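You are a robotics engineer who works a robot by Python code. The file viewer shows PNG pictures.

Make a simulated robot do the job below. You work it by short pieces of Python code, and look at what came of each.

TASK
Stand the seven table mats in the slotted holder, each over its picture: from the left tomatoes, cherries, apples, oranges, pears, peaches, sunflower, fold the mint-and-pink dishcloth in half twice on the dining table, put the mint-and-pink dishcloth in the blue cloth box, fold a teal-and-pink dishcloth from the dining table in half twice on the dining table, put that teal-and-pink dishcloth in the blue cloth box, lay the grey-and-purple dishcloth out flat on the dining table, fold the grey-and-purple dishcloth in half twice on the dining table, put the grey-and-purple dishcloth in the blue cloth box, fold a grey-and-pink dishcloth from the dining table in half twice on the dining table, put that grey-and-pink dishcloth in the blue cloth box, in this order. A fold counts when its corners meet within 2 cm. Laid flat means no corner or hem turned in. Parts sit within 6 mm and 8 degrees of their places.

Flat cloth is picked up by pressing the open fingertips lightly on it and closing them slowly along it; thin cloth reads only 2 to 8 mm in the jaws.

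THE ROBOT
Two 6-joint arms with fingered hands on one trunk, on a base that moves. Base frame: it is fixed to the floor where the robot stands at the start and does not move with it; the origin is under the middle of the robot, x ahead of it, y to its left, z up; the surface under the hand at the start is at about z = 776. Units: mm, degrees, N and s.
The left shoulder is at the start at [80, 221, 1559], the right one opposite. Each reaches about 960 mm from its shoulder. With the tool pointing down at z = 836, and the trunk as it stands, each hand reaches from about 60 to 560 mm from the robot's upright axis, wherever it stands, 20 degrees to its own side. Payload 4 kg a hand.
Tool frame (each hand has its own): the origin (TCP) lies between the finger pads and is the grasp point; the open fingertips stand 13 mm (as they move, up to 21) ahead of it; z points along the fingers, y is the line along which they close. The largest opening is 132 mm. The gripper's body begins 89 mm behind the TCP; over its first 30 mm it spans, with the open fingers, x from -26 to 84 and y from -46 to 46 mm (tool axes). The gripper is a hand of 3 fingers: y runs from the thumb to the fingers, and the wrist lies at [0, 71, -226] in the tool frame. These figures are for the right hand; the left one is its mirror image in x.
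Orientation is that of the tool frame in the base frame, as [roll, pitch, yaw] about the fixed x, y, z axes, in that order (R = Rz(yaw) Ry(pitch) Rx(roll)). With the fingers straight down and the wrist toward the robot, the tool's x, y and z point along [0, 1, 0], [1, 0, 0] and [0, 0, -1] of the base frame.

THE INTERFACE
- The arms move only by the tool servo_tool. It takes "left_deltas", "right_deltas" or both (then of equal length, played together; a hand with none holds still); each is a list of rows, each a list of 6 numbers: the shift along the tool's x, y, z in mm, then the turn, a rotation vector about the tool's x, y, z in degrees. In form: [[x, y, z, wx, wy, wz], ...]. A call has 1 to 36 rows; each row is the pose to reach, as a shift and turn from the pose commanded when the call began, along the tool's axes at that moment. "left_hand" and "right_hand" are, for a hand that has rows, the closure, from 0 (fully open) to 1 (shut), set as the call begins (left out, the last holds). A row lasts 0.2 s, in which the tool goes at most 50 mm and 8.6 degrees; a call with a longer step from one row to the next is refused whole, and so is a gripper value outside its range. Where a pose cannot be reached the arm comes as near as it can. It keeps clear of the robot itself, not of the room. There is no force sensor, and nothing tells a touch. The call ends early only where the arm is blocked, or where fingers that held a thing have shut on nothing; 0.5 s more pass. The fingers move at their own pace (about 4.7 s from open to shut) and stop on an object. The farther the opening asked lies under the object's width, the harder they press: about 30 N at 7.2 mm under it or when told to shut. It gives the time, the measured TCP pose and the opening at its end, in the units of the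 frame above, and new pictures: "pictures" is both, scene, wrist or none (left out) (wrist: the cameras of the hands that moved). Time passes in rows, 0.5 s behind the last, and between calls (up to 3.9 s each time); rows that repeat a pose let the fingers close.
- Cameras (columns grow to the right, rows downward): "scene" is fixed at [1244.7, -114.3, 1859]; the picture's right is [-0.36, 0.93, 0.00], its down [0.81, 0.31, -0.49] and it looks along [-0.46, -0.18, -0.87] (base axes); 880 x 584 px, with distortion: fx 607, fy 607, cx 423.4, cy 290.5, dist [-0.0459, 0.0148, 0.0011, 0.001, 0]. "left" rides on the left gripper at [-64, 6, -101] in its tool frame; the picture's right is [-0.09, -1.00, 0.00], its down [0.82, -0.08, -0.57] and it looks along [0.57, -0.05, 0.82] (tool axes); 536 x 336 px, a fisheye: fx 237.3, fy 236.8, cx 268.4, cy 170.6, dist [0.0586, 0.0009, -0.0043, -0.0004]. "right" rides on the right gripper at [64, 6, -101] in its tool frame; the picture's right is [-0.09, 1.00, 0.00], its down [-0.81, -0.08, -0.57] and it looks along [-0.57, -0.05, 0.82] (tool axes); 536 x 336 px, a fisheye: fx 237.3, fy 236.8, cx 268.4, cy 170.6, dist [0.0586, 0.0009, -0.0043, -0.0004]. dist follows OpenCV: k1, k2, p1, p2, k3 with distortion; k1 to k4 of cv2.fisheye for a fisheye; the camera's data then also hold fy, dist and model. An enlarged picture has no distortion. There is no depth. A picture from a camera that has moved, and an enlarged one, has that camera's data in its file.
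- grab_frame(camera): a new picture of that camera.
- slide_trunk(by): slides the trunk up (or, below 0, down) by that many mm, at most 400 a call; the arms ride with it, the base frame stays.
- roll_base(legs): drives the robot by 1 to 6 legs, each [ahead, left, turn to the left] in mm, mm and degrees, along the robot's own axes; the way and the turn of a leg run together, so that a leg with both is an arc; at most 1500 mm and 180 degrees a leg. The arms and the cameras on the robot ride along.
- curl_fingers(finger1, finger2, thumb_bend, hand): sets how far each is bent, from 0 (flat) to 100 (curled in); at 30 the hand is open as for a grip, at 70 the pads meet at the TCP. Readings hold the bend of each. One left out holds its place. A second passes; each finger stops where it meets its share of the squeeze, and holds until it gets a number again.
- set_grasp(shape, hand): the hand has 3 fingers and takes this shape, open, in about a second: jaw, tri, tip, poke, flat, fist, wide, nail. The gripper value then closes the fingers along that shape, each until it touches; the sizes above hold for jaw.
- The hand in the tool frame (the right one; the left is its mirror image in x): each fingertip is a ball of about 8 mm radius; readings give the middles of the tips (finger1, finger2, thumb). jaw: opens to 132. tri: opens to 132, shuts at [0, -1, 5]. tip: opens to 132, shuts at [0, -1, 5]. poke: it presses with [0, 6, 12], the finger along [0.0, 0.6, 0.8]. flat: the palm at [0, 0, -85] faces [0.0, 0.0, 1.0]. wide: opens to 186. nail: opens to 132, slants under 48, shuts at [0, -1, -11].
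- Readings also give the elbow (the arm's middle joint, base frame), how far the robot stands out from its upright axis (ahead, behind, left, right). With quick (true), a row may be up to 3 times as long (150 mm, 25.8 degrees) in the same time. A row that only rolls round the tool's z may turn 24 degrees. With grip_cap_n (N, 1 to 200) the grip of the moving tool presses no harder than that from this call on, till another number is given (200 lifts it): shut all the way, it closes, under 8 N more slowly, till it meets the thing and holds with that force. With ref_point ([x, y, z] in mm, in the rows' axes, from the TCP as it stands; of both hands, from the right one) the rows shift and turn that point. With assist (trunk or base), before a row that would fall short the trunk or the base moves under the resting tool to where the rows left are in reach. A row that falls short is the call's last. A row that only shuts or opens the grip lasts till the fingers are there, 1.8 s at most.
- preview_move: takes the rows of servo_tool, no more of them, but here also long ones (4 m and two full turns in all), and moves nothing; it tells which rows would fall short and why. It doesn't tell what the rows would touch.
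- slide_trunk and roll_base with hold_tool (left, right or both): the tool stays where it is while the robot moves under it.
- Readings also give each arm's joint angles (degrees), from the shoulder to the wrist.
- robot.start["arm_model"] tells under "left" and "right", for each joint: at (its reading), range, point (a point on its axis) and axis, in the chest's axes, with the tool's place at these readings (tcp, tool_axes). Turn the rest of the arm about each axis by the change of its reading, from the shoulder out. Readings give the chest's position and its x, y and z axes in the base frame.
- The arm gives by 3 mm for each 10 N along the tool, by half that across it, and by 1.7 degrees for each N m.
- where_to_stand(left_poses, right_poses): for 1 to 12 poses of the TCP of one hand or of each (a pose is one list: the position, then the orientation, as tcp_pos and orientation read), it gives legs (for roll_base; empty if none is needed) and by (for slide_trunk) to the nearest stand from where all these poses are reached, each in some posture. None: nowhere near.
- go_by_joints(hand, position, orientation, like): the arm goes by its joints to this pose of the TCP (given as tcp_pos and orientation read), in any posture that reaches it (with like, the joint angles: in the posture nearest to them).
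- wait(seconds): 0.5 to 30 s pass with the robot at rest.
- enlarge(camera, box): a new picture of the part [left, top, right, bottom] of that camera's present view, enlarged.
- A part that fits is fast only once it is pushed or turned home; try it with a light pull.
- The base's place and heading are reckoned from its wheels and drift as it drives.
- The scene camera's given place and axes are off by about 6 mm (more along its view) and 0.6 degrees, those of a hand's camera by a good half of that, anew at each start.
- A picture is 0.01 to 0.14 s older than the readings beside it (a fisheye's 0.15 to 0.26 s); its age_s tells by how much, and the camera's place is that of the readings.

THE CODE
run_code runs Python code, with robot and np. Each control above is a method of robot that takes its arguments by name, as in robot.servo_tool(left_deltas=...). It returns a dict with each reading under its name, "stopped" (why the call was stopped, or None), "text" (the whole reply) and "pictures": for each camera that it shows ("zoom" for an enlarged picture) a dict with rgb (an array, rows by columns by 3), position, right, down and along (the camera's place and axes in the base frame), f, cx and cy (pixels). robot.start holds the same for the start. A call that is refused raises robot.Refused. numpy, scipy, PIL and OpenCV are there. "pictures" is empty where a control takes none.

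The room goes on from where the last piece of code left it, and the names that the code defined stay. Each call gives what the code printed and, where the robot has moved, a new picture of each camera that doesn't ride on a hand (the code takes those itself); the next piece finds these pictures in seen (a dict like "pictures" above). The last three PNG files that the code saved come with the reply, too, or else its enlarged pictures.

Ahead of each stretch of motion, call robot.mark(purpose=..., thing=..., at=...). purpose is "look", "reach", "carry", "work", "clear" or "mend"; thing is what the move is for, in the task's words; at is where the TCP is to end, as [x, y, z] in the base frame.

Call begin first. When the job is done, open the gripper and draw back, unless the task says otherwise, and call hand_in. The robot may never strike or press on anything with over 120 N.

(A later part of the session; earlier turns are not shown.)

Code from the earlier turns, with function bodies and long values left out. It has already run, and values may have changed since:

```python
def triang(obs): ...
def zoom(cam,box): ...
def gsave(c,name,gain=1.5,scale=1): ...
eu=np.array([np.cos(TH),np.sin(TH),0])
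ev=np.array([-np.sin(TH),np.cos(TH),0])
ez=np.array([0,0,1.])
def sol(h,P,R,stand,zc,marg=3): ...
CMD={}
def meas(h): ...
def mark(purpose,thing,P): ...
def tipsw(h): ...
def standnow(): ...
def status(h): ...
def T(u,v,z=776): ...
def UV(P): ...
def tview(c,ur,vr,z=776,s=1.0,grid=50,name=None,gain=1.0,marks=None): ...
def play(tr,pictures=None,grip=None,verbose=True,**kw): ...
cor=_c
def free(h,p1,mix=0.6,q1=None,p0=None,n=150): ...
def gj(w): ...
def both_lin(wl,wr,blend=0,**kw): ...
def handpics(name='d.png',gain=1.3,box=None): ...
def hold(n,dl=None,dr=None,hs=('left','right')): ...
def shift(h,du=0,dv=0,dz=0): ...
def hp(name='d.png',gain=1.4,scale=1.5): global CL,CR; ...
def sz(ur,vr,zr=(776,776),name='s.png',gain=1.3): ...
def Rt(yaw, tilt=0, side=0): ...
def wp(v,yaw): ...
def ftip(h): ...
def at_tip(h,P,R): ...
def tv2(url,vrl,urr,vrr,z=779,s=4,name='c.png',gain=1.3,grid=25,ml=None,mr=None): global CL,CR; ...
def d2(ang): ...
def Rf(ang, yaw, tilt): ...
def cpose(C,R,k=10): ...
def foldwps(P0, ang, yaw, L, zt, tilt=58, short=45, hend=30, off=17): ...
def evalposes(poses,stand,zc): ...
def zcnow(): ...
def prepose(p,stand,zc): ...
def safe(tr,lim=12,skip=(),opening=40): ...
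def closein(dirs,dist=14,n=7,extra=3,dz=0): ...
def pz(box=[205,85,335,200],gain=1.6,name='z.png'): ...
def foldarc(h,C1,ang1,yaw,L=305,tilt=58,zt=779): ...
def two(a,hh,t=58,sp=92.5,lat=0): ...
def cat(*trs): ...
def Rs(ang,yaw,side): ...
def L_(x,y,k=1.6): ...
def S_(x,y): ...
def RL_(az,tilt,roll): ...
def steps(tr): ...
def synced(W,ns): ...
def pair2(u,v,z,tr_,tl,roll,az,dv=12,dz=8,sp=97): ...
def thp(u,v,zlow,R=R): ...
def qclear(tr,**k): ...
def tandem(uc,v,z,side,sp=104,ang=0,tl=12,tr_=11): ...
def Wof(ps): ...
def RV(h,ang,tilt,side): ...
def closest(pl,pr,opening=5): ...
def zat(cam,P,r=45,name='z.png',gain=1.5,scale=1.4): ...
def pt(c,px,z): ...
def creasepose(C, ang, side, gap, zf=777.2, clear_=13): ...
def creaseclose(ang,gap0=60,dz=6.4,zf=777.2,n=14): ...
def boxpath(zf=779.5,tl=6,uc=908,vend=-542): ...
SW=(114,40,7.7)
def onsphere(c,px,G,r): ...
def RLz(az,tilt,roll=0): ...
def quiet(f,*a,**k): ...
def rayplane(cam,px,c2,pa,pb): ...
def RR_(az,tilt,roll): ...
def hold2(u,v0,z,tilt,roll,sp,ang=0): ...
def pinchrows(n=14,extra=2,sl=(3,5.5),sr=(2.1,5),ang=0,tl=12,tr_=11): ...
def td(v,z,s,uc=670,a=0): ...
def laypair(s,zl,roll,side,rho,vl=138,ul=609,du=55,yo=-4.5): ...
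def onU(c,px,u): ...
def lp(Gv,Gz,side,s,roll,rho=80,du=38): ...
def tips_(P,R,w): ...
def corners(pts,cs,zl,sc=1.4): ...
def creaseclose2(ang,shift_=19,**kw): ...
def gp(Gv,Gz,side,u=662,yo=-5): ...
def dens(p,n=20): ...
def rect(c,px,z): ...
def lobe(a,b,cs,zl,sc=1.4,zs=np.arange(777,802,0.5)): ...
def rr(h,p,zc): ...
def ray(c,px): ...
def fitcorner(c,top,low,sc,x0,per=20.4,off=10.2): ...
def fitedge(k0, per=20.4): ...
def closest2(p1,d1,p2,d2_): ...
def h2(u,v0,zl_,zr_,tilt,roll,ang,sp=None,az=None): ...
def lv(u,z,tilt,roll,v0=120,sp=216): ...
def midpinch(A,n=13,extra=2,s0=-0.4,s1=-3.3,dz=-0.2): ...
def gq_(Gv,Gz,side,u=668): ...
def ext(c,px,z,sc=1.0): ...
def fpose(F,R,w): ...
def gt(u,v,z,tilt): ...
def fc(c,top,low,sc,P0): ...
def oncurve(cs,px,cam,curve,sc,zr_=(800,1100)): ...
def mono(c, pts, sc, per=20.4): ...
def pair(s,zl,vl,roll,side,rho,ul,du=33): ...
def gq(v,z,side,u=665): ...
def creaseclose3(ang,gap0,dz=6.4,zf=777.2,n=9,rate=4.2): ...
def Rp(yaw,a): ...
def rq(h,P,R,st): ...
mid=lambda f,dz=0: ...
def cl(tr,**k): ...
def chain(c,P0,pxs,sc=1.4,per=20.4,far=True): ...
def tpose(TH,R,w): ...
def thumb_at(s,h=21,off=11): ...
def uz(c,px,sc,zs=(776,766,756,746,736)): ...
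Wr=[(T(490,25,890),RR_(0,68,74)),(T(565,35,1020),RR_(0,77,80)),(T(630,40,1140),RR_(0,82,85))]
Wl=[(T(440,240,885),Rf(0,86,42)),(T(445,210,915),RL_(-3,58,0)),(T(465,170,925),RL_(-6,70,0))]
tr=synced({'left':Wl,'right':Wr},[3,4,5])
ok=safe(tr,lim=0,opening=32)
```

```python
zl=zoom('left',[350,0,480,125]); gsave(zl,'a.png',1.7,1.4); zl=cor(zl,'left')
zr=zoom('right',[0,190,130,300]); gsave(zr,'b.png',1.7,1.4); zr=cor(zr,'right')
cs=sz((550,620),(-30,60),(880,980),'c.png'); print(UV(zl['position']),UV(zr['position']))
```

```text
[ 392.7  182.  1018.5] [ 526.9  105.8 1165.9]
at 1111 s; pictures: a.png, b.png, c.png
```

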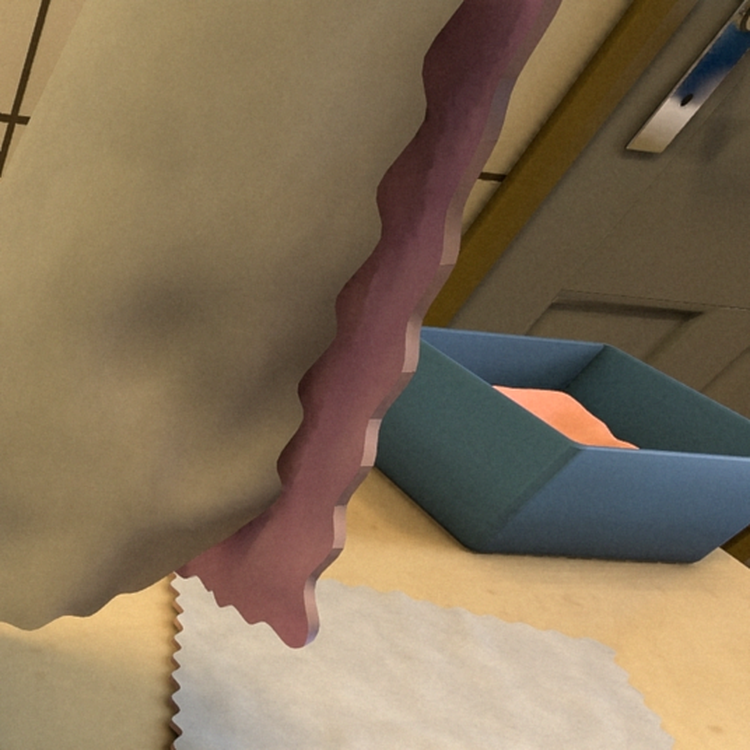

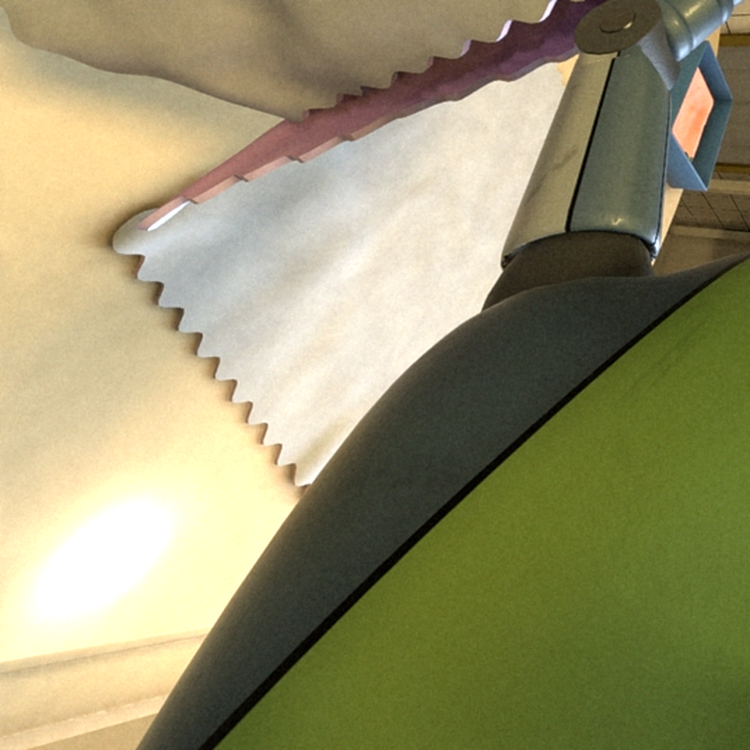

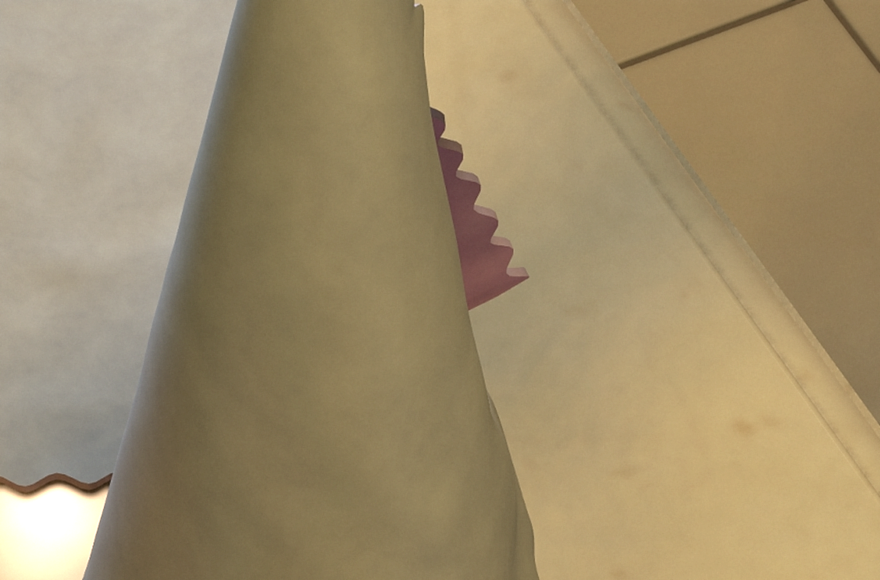

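```python
Bp=meas('right')[0]
def tri(n,a,b):
    P,res=triang([(zl,(a[0]/1.4,a[1]/1.4)),(zr,(b[0]/1.4,b[1]/1.4))]); print(n,UV(P).round(1),np.round(res,1),'dist B',round(np.linalg.norm(P-Bp))); return P
tri('C lobe',(305,645),(148,225))
Lt=[(278,468),(299,388),(337,300),(377,198),(423,70)]
Rt_=[(306,110),(339,95),(364,86),(397,72),(434,57),(470,41),(512,21)]
for a in Lt:
    best=[]
    for b in Rt_:
        P,res=triang([(zl,(a[0]/1.4,a[1]/1.4)),(zr,(b[0]/1.4,b[1]/1.4))]); best.append((round(res[0],1),b,UV(P).round(0).tolist(),round(np.linalg.norm(P-Bp))))
    print(a,sorted(best)[:3])
z2=zoom('left',[330,50,440,125]); gsave(z2,'a.png',1.7,1.4)
z3=zoom('right',[0,170,100,270]); gsave(z3,'b.png',1.9,1.4)
```

```text
C lobe [546.1  -6.2 899.1] [0.3 0.3] dist B 259
(278, 468) [(np.float64(0.6), (306, 110), [587.0, 5.0, 930.0], 217), (np.float64(2.3), (339, 95), [597.0, -2.0, 926.0], 221), (np.float64(3.2), (364, 86), [605.0, -9.0, 922.0], 225)]
(299, 388) [(np.float64(0.1), (339, 95), [591.0, 10.0, 949.0], 197), (np.float64(0.7), (364, 86), [599.0, 5.0, 946.0], 199), (np.float64(1.5), (306, 110), [582.0, 16.0, 952.0], 195)]
(337, 300) [(np.float64(0.1), (364, 86), [592.0, 15.0, 968.0], 178), (np.float64(0.6), (339, 95), [585.0, 20.0, 970.0], 177), (np.float64(1.5), (397, 72), [602.0, 9.0, 966.0], 179)]
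(377, 198) [(np.float64(0.4), (397, 72), [595.0, 19.0, 986.0], 159), (np.float64(0.9), (364, 86), [586.0, 25.0, 988.0], 159), (np.float64(1.5), (339, 95), [580.0, 29.0, 989.0], 159)]
(423, 70) [(np.float64(0.3), (434, 57), [598.0, 24.0, 1005.0], 139), (np.float64(1.1), (397, 72), [588.0, 30.0, 1006.0], 140), (np.float64(2.1), (364, 86), [581.0, 35.0, 1007.0], 142)]
at 1111 s; pictures: a.png, b.png
```

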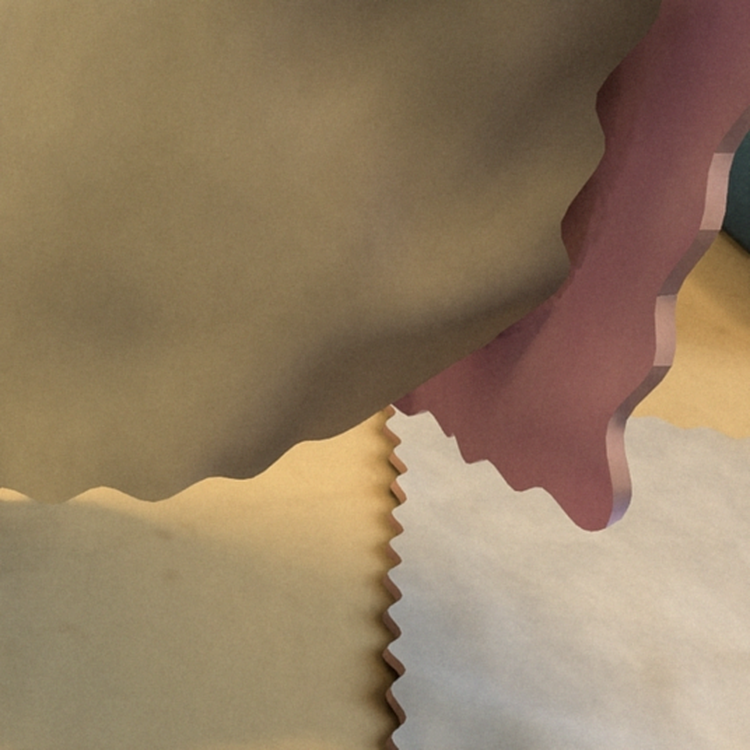

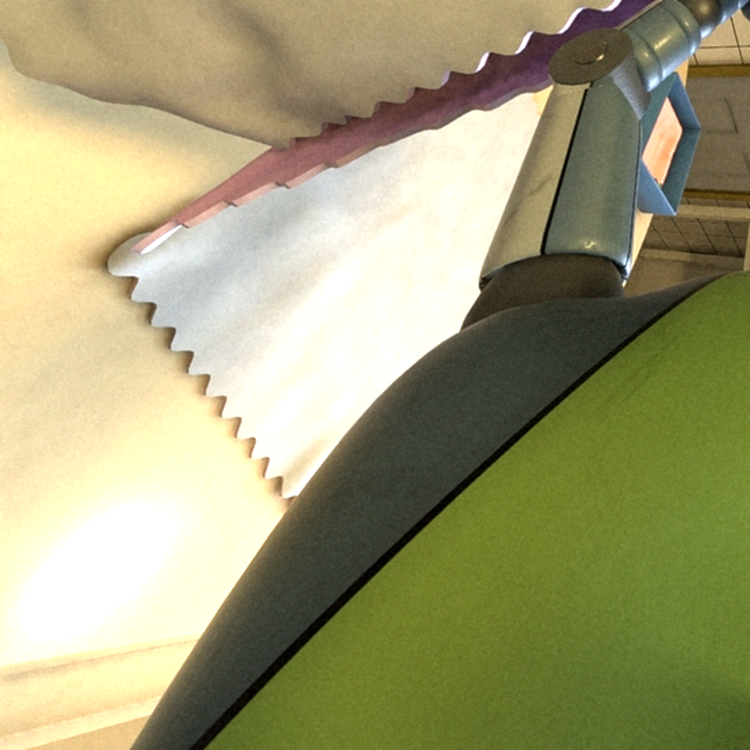

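```python
for a,b in [((316,625),(527,274)),((341,527),(511,243)),((374,445),(495,214)),((412,352),(478,181))]:
    P,res=triang([(zl,(a[0]/1.4,a[1]/1.4)),(cs,b)]); print(UV(P).round(1),np.round(res,1))
Cc=T(546.1,-6.2,899.1)
print(chain(zl,Cc,[(250,622),(220,606),(185,577)]))
fc(zl,[(316,625),(341,527),(374,445),(412,352)],[(295,647),(250,623),(220,606)],1.4,Cc)
```

```text
[546.2  -2.9 905.4] [1.5 1.5]
[556.    3.9 929.4] [1.3 1.3]
[563.    6.1 946.9] [1.6 1.6]
[570.    7.9 964.6] [1.5 1.5]
[[565.  -4. 892.]
 [584.  -7. 885.]
 [604.  -5. 883.]]
(np.float64(3.04), [520.0, 23.0, 915.0], [0.68, -0.2, 0.71], [-0.21, 0.87, 0.44], 104)
(np.float64(3.58), [537.0, 2.0, 903.0], [0.39, 0.16, 0.9], [0.91, -0.19, -0.36], -12)
at 1111 s; pictures: none, as the robot has not moved
```

```python
Cn=np.array([542,-5,898.]); an=np.array([0.37,0.15,0.92]); bn=np.array([0.92,-0.08,-0.36])
Rg=RL_(-6,68,0)
def gpose(s,h=20): return (T(*(Cn+an*h+bn*s))-Rg[:,2]*5,Rg)
tr=synced({'left':[(T(480,70,930),RL_(-8,69,0)),gpose(-35),gpose(-14)]},[3,3,2]); t2=dict(left=tr['left']+[gpose(18)]); t2['right']=[CMD['right']]*len(t2['left'])
ok=safe(t2,lim=8,opening=32); print(ok,tips_(*gpose(18),30))
if ok:
    mark('reach','grey-and-purple dishcloth',gpose(18)[0]); play(tr,grip={'left':gj(28)})
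    zl=zat('left',T(555,0,915),r=70,name='a.png',gain=1.5); cs=sz((530,600),(-30,40),(890,960),'c.png')
```

```text
clear: {'col left': 49, 'arms': 56}
True [array([563.9,  19.9, 898.8]), array([572.8,  19. , 921. ]), array([562.5, -27.2, 910.3])]
left at [531.4  -0.2 924.5] err [-0.6  0.2  1.2] ang [ 0.1 -0.2  0.1] w 27.4 t 1113.3
at 1114 s; pictures: scene, a.png, c.png
```

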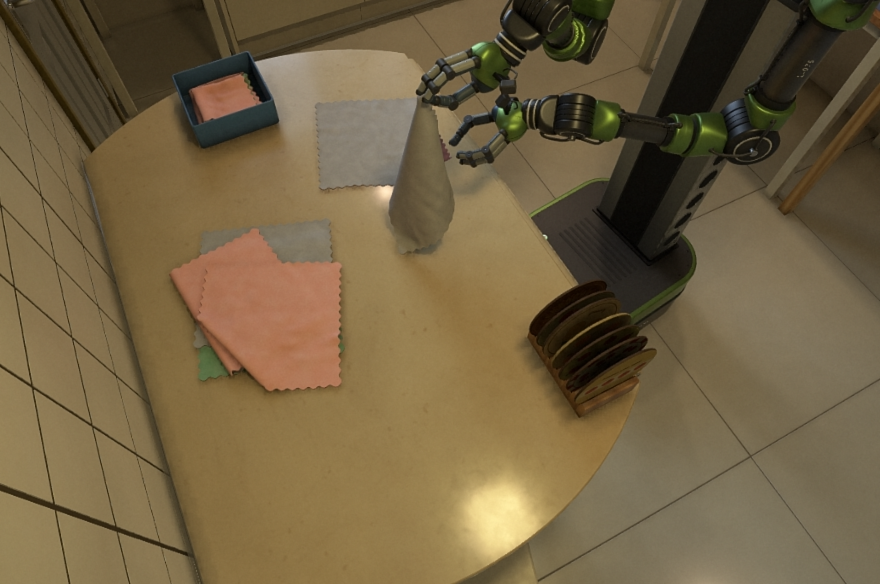

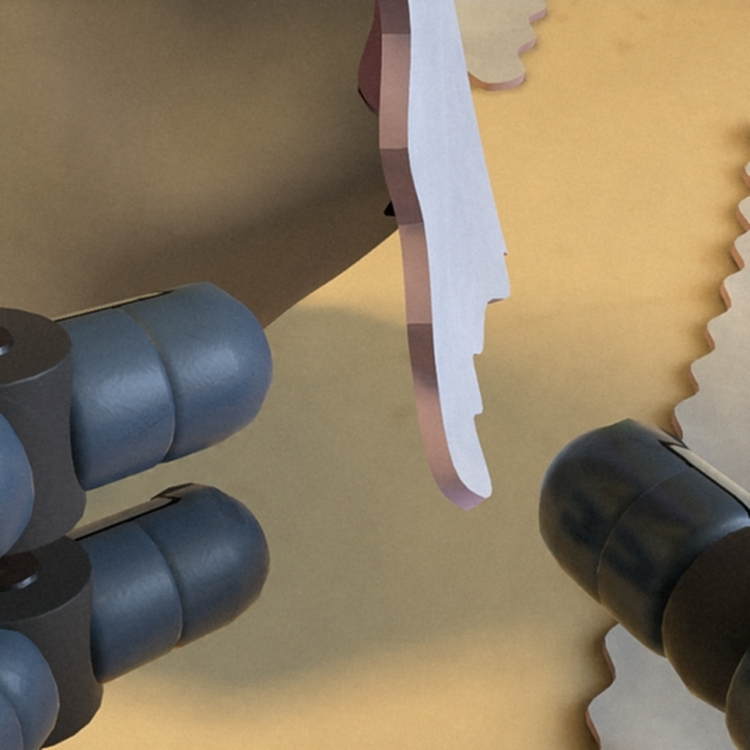

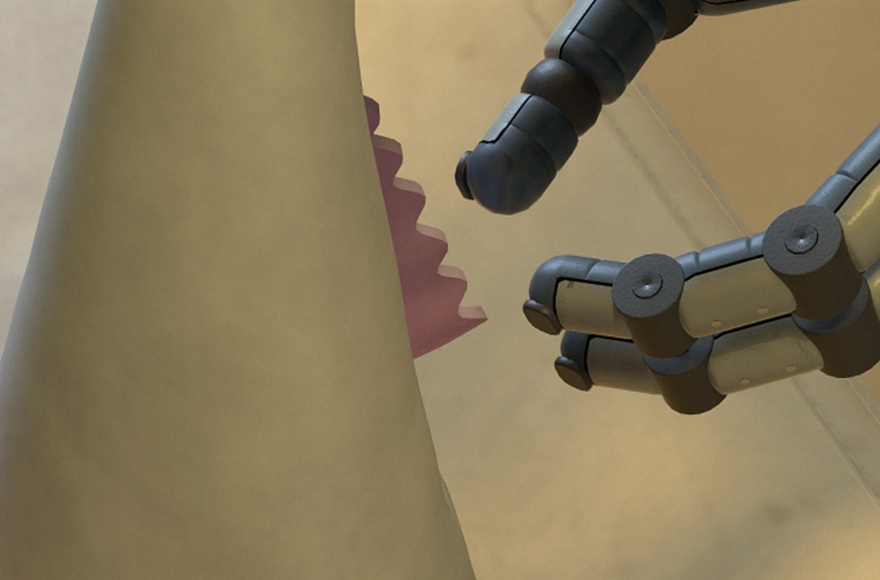

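```python
Pt=[]
for a,b in [((450,480),(485,316)),((420,323),(464,276)),((393,148),(445,235))]:
    P,res=triang([(zl,(a[0]/1.4,a[1]/1.4)),(cs,b)]); Pt.append(UV(P)); print(UV(P).round(1),np.round(res,1))
print(chain(zl,T(*Pt[0]),[(478,413),(480,353),(497,300)]))
print(UV(tipsw('left')).round(1))
```

```text
[549.   -6.  903.7] [3.4 3.4]
[556.7  -1.7 923.6] [2.6 2.6]
[563.4   1.7 942.2] [2.1 2.1]
[[567. -15. 899.]
 [585. -18. 891.]
 [604. -23. 884.]]
[[543.5  20.9 933.6]
 [533.7  21.4 911.5]
 [532.6 -23.1 923.1]]
at 1114 s; pictures: none, as the robot has not moved
```

```python
G=(T(568,-7.5,907)-Rg[:,2]*5,Rg)
play(synced({'left':[G]},[3]))
play({'left':[G]*7},grip={'left':1},grip_cap_n=10); status('left')
zl=zat('left',G[0],r=70,name='a.png',gain=1.5); cs=sz((530,600),(-30,40),(890,960),'c.png')
```

```text
left at [563.4  -6.9 910.1] err [0.  0.1 1.2] ang [ 0.1 -0.3  0.1] w 27.4 t 1115.1
left at [563.3  -7.  910.1] err [-0.1 -0.   1.2] ang [ 0.2 -0.2  0.2] w 0.0 t 1118.1
left tips [[-12.2, 4.5, 7.0], [12.0, 5.0, 6.2], [0.4, -7.7, 4.9]] low z [910.8 888.7 898.9] bend [71.0, 71.0, 70.0]
at 1119 s; pictures: scene, a.png, c.png
```

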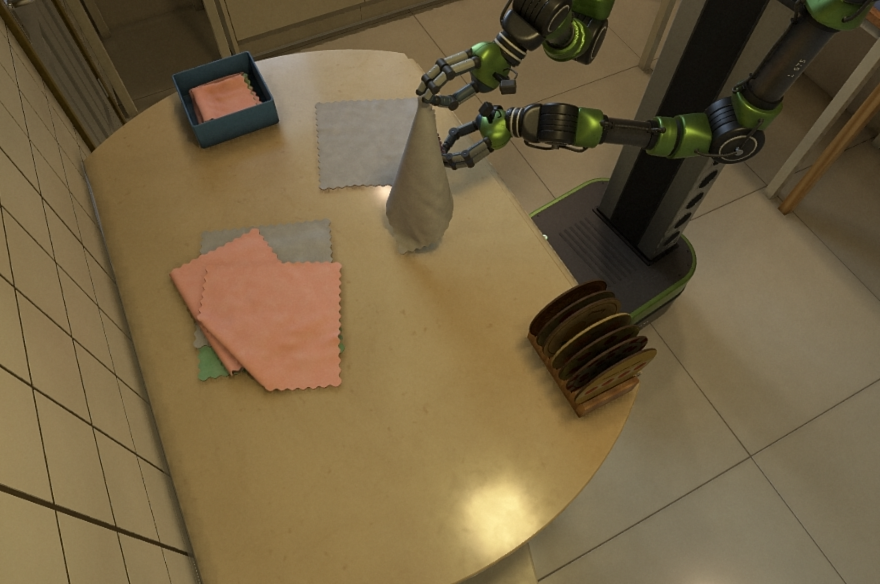

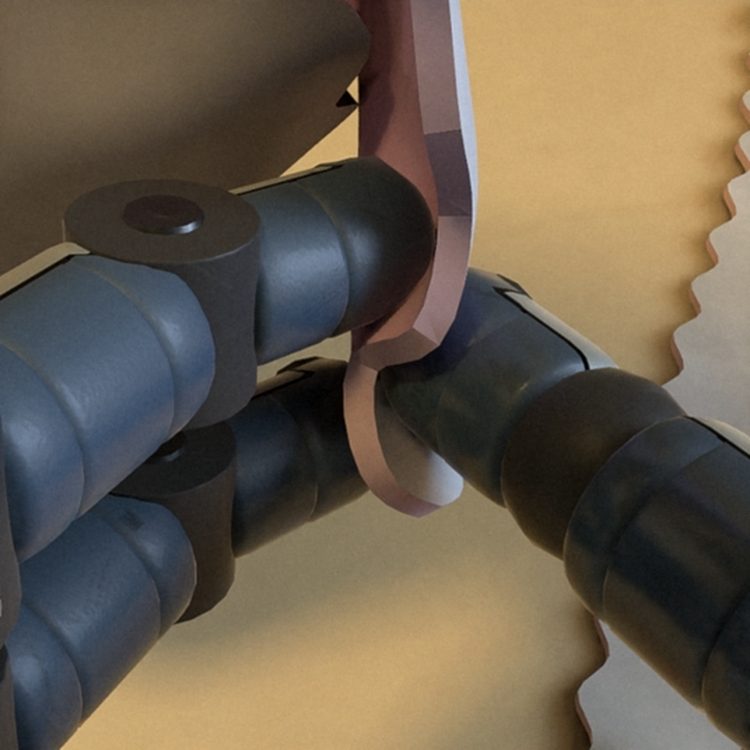

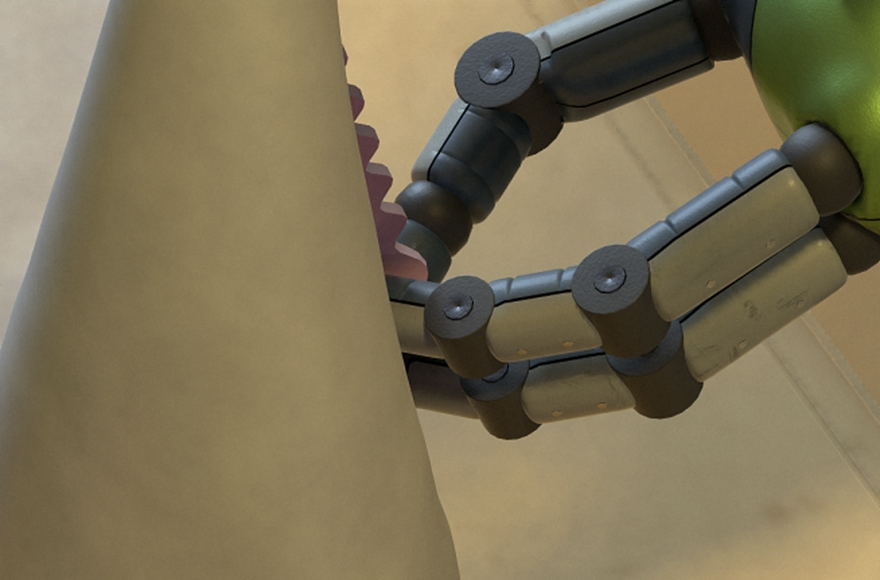

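```python
def Rq(yaw,tilt,side): return Rt(yaw,tilt,side)
Wl=[(T(560,65,930),RL_(-5,70,14)),(T(590,160,990),RL_(-2,74,48)),(T(650,240,1078),RL_(0,78,80))]
Wr=[(T(632,28,1138),RR_(0,68,42)),(T(640,8,1122),RR_(6,46,-8)),(T(655,0,1085),Rt(-148,20,22))]
tr=synced({'left':Wl,'right':Wr},[6,7,8]); ok=safe(tr,lim=8,opening=10); print(ok)
print([round(np.linalg.norm(a[0]-b[0])) for a,b in zip(tr['left'],tr['right'])])
print([np.round(sol('right',P,R,standnow(),zcnow(),0.5)).astype(int).tolist() if sol('right',P,R,standnow(),zcnow(),0.5) is not None else None for P,R in tr['right'][::2]])
```

```text
clear: {}
True
[244, 242, 239, 235, 231, 228, 224, 221, 218, 214, 211, 209, 208, 207, 207, 208, 210, 212, 215, 219, 224, 229, 234, 238, 240]
[[-23, 16, 121, -15, -97, 26], [-21, 16, 122, -6, -97, 35], [-18, 17, 122, 4, -97, 45], [-15, 18, 123, 13, -96, 56], [-13, 18, 122, 21, -94, 67], [-10, 19, 122, 27, -91, 79], [-8, 20, 120, 32, -88, 91], [-6, 21, 119, 35, -85, 103], [-4, 22, 117, 37, -81, 115], [-3, 22, 115, 37, -78, 128], [-1, 23, 112, 36, -75, 141], [0, 24, 110, 35, -72, 154], [0, 24, 108, 34, -71, 161]]
at 1119 s; pictures: none, as the robot has not moved
```

```python
mark('work','grey-and-purple dishcloth',Wr[-1][0]); r=play(tr,grip_cap_n=12)
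```

```text
left at [ 649.6  239.9 1078.9] err [-0.4 -0.1  0.9] ang [-0.1 -0.  -0.1] w 0.0 t 1124.3
right at [ 653.8   -1.1 1085.8] err [-1.2 -1.1  0.8] ang [ 0.2  0.1 -0. ] w 0.0 t 1124.3
at 1124 s; pictures: scene
```

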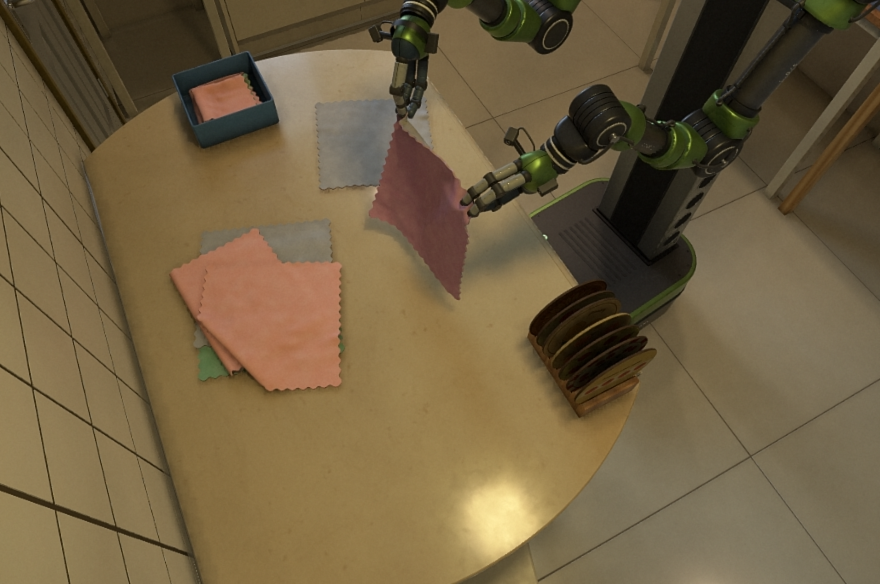

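```python
hp('a.png')
cs=sz((600,740),(-40,290),(790,1090),'b.png')
```

```text
at 1126 s; pictures: a.png, b.png
```

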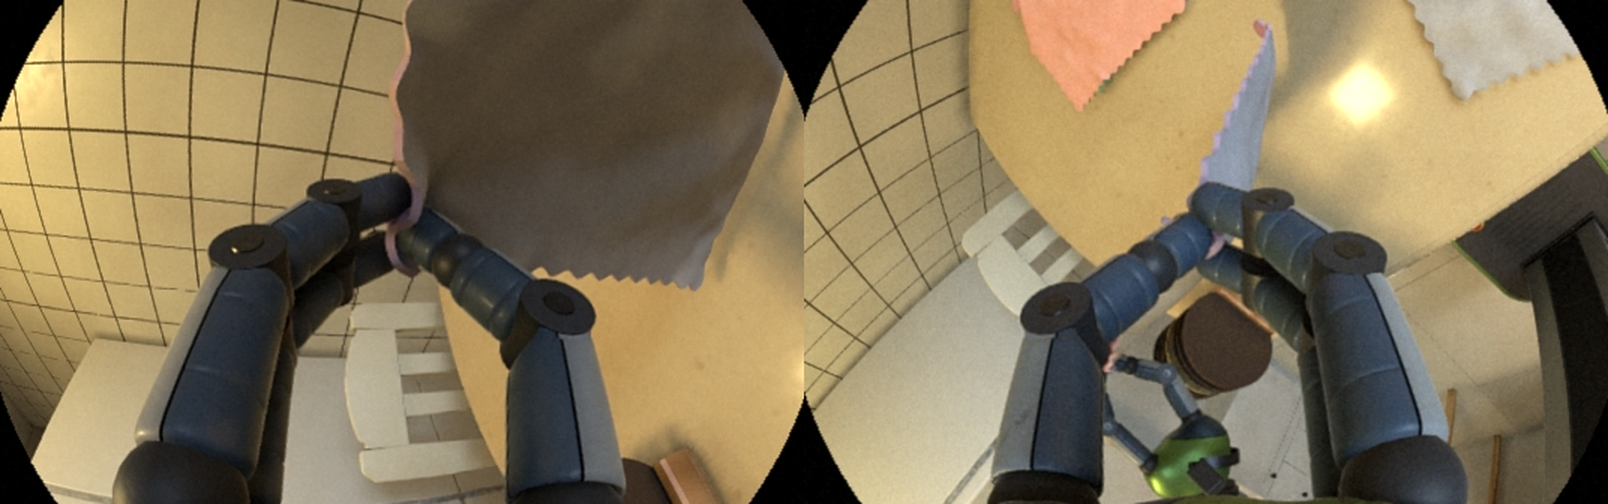

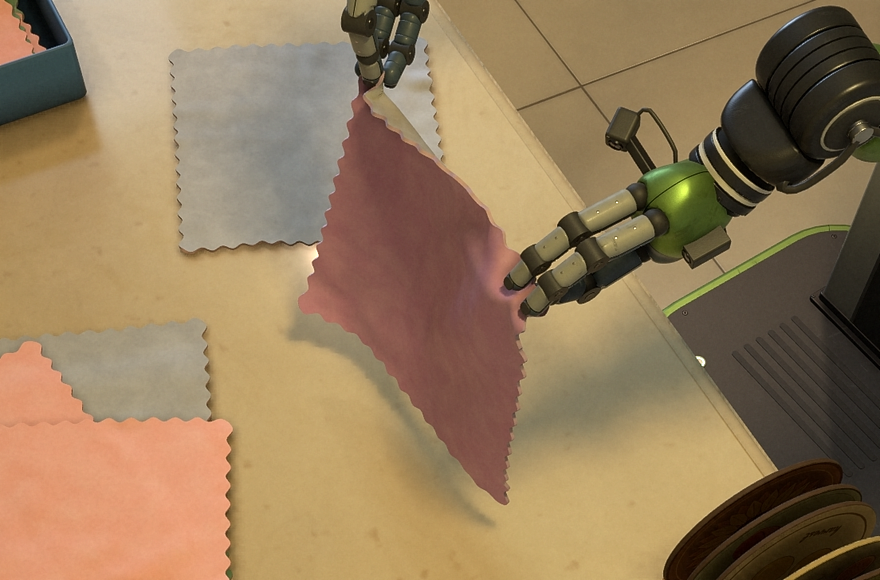

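```python
cs=sz((670,740),(-20,60),(800,870),'b.png',gain=1.6)
zr=zoom('right',[260,0,350,70]); gsave(zr,'a.png',1.4,1.2)
cs2=sz((630,680),(-20,40),(1040,1090),'c.png',gain=1.6)
```

```text
at 1131 s; pictures: b.png, a.png, c.png
```

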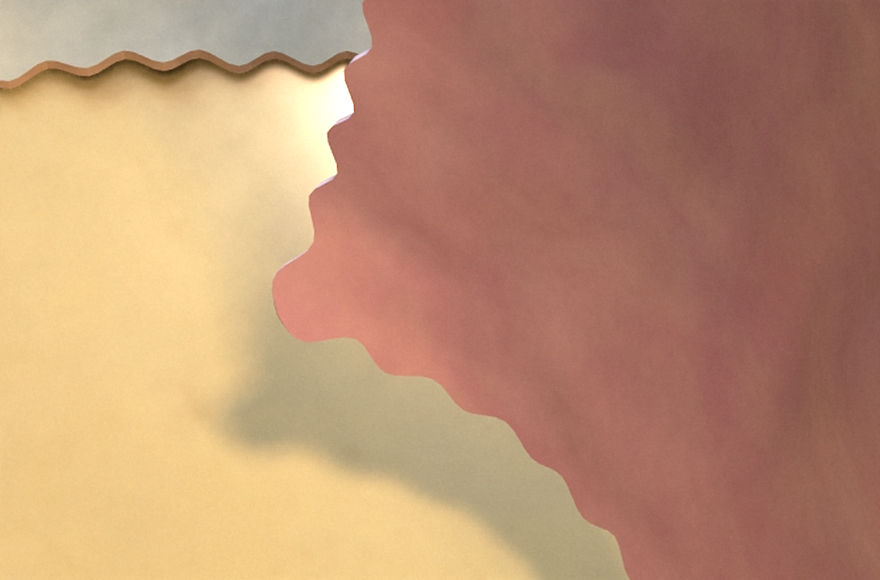

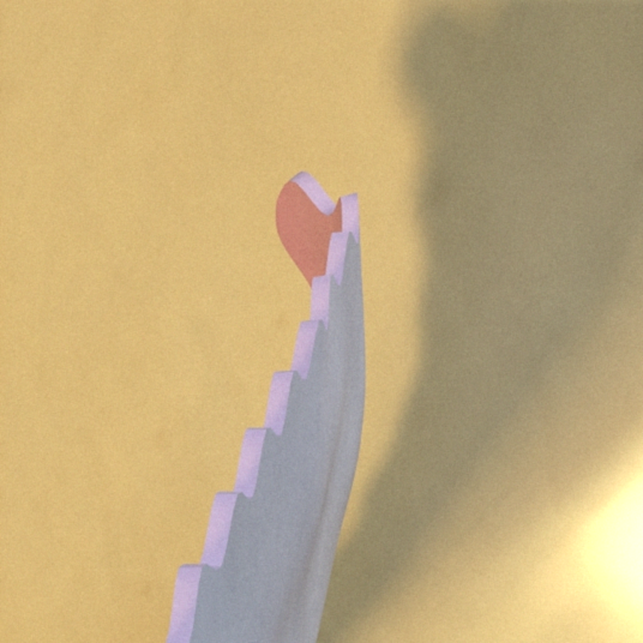

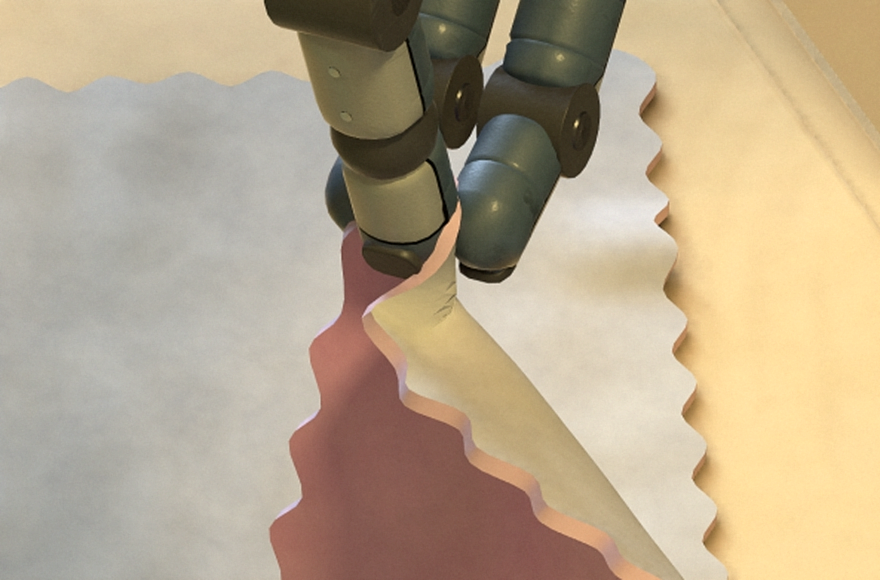

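```python
Wl=[(T(715,242,1066),RL_(0,78,80)),(T(700,242,1015),RL_(0,76,79)),(T(628,242,928),RL_(0,70,76)),(T(556,242,850),RL_(0,65,71)),(T(506,242,812),RL_(0,62,67))]
Wr=[(T(712,-4,1074),Rt(-148,20,30)),(T(694,-6,1022),Rt(-148,20,36)),(T(620,-7,930),Rt(-148,18,38)),(T(548,-7,845),Rt(-148,14,38)),(T(496,-7,799),Rt(-148,10,38))]
tr=synced({'left':Wl,'right':Wr},[3,2,3,4,4]); ok=safe(tr,lim=0,opening=10); print(ok)
print([round(np.linalg.norm(a[0]-b[0])) for a,b in zip(tr['left'],tr['right'])], tips_(*Wr[-1],0))
```

```text
clear: {'col left': 55, 'table left': 9, 'table right': 16}
True
[241, 243, 246, 246, 248, 249, 249, 249, 249, 249, 249, 249, 249, 249, 249, 249, 250] [array([497.8, -15.3, 786.3]), array([483.1,   0.8, 796.4]), array([503.6,  -0.8, 800.1])]
at 1131 s; pictures: none, as the robot has not moved
```

```python
mark('work','grey-and-purple dishcloth',Wr[-1][0]); r=play(tr)
hp('a.png')
cs=sz((450,800),(-40,290),(776,800),'b.png'); tview(cs,(430,830),(-60,320),778,2.2,name='c.png',gain=1.3);
```

```text
left at [505.3 241.5 812.3] err [-0.7 -0.5  0.3] ang [ 0.1 -0.1  0.1] w 0.0 t 1135.1
right at [496.   -8.  799.3] err [ 0.  -1.   0.3] ang [ 0.4  0.1 -0.1] w 0.0 t 1135.1
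at 1136 s; pictures: scene, a.png, b.png, c.png
```

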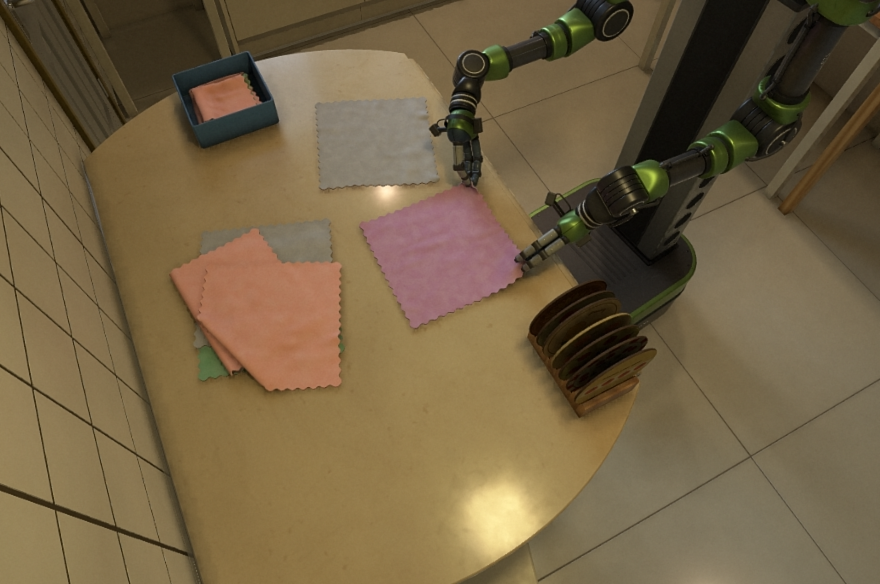

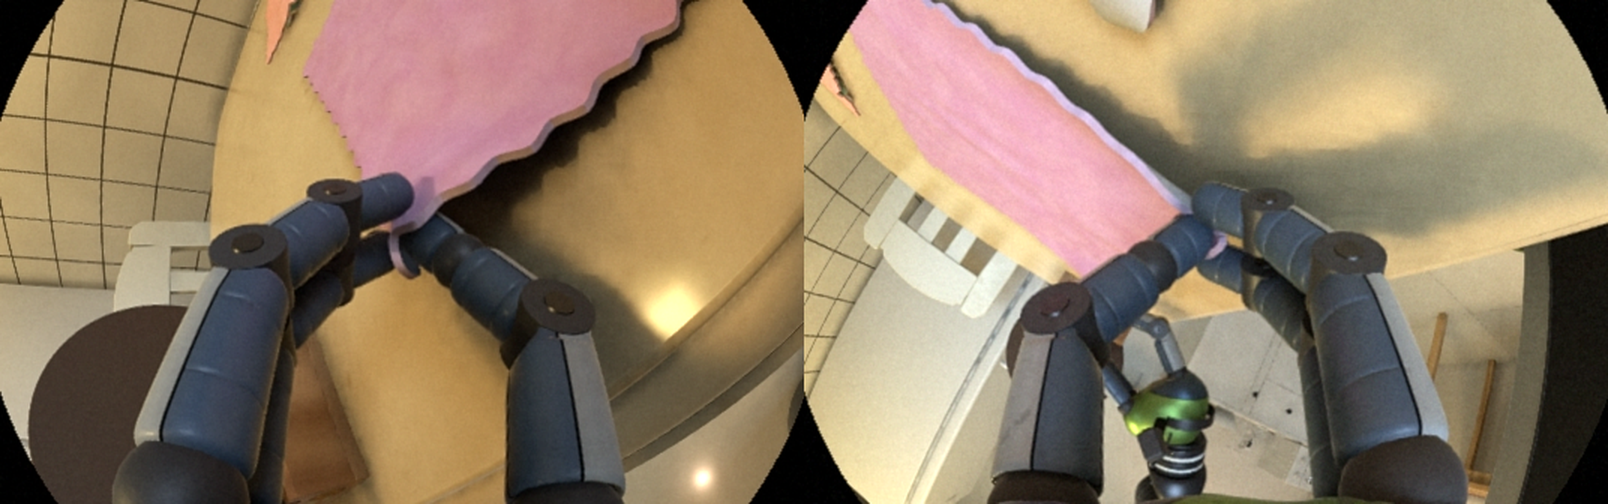

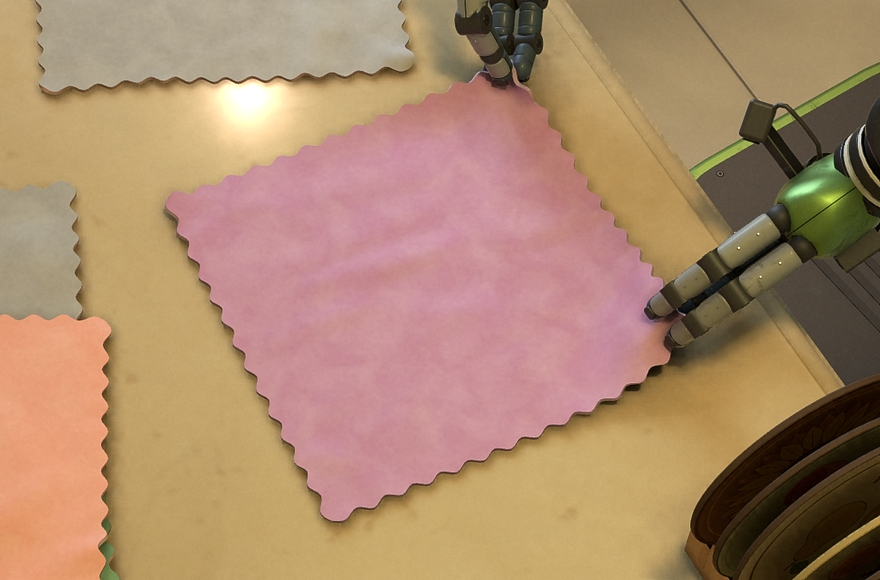

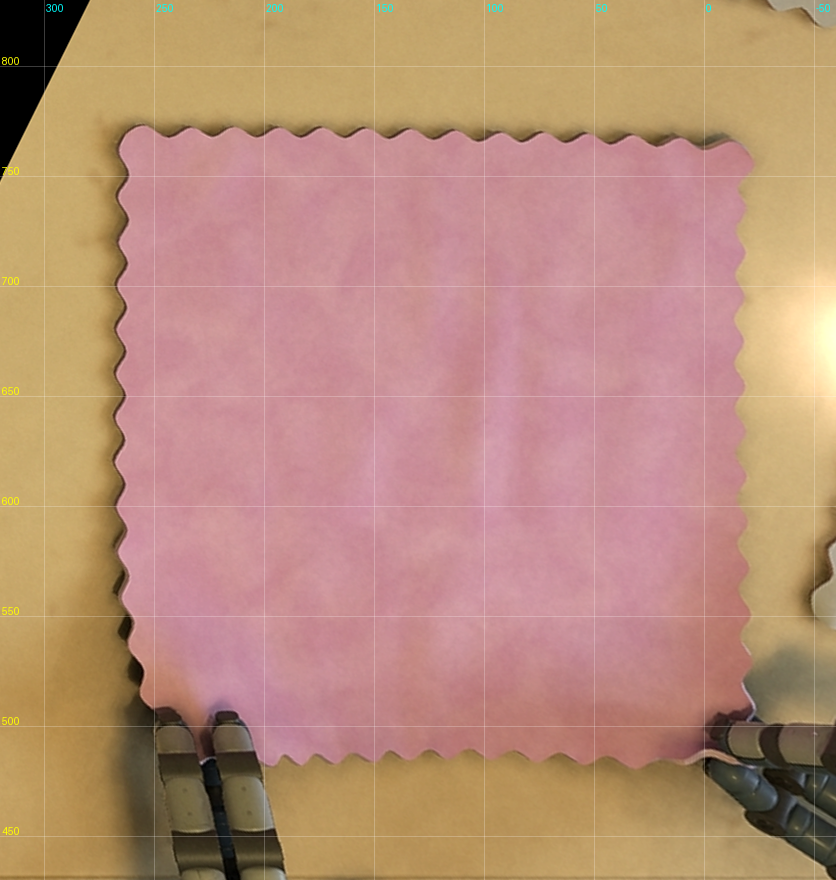

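```python
Pl,Rl=CMD['left']; Pr,Rr=CMD['right']
mark('clear','grey-and-purple dishcloth',T(455,245,845))
L=[(Pl+ez*0.5,Rl),(Pl+ez*1,Rl),(Pl+ez*1.5,Rl),(Pl+ez*2,Rl),(Pl-eu*8+ez*3,Rl)]
R=[(Pr+ez*2,Rr),(Pr+ez*4,Rr),(Pr+ez*6,Rr),(Pr+ez*8-eu*2-ev*2,Rr),(Pr+ez*14-eu*6-ev*5,Rr)]
tr={'left':L,'right':R}; CMD_=dict(CMD)
CMD['left'],CMD['right']=L[-1],R[-1]
t2=synced({'left':[(T(472,243,819),Rl),(T(452,246,845),RL_(0,54,55))],'right':[(T(480,-16,832),Rr),(T(474,-14,852),Rt(-150,8,26))]},[2,2])
CMD.update(CMD_)
tr={h:tr[h]+t2[h] for h in tr}; ok=safe(tr,lim=0,opening=22)
if ok: play(tr,grip={'left':gj(22),'right':gj(22)})
```

```text
clear: {'col left': 39, 'table left': 9, 'col right': 49, 'table right': 17}
left at [451.9 245.9 845.8] err [-0.1 -0.1  0.8] ang [-0.2 -0.3  0.2] w 24.0 t 1138.1
right at [473.9 -14.9 852.3] err [-0.1 -0.9  0.3] ang [ 0.1  0.  -0.1] w 22.3 t 1138.1
at 1138 s; pictures: scene
```

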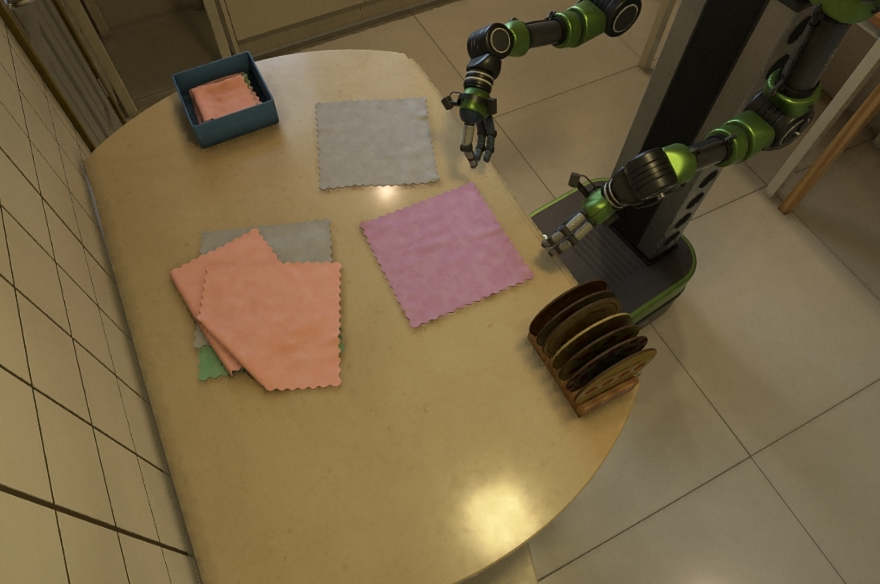

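```python
hp('a.png')
cs=sz((450,800),(-40,290),(776,800),'b.png'); tview(cs,(430,830),(-60,320),778,2.2,name='c.png',gain=1.3);
```

```text
at 1138 s; pictures: a.png, b.png, c.png
```

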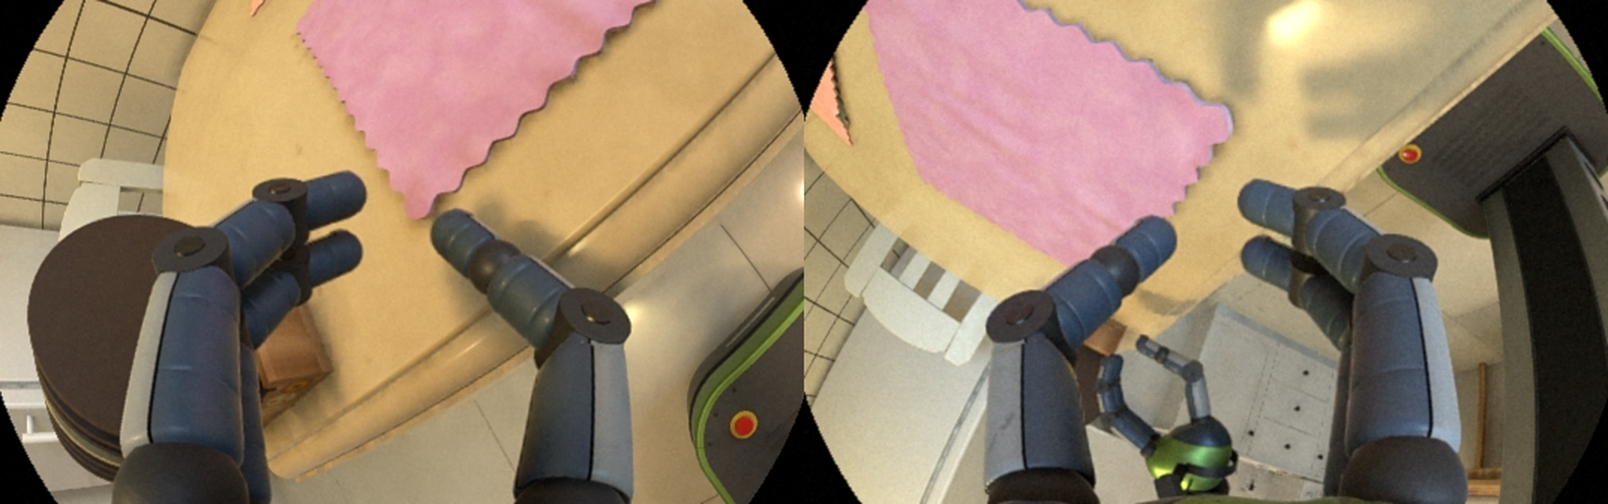

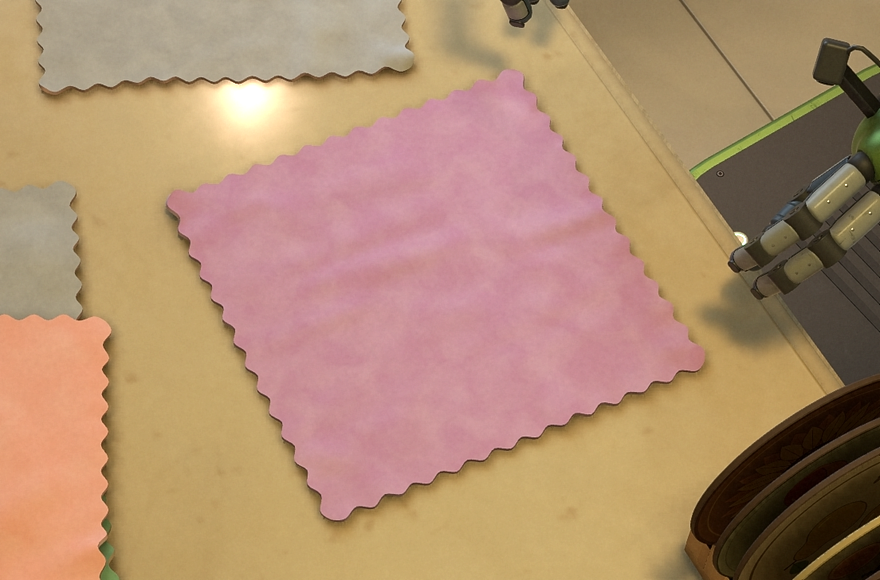

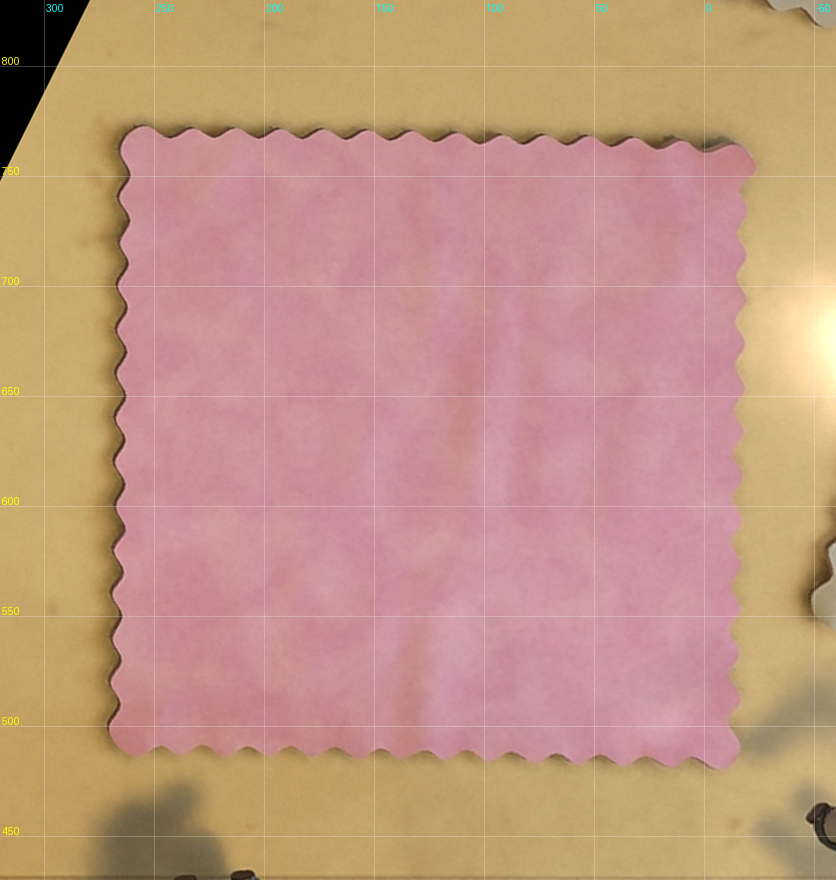

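```python
for E in (470,510):
    print('E',E)
    for (du,z) in ((0,1062),(58,994),(155,884),(25,796)):
        print(du,z,[(y,t,bool(rq('left',(E+du,262,z),Rt(y,t,0),standnow())),bool(rq('right',(E+du,18,z),Rt(-y,t,0),standnow()))) for y,t in ((160,0),(160,15),(150,0),(150,15),(150,25))])
```

```text
E 470
0 1062 [(160, 0, True, False), (160, 15, True, False), (150, 0, True, False), (150, 15, True, False), (150, 25, True, False)]
58 994 [(160, 0, True, False), (160, 15, True, False), (150, 0, True, False), (150, 15, True, False), (150, 25, True, False)]
155 884 [(160, 0, True, False), (160, 15, True, False), (150, 0, True, True), (150, 15, True, True), (150, 25, True, True)]
25 796 [(160, 0, True, False), (160, 15, True, True), (150, 0, True, False), (150, 15, True, False), (150, 25, True, False)]
E 510
0 1062 [(160, 0, True, False), (160, 15, True, False), (150, 0, True, False), (150, 15, True, False), (150, 25, True, False)]
58 994 [(160, 0, True, False), (160, 15, True, False), (150, 0, True, False), (150, 15, True, False), (150, 25, True, True)]
155 884 [(160, 0, True, False), (160, 15, True, False), (150, 0, True, True), (150, 15, True, True), (150, 25, True, True)]
25 796 [(160, 0, True, False), (160, 15, True, False), (150, 0, True, False), (150, 15, True, False), (150, 25, True, False)]
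at 1138 s; pictures: none, as the robot has not moved
```

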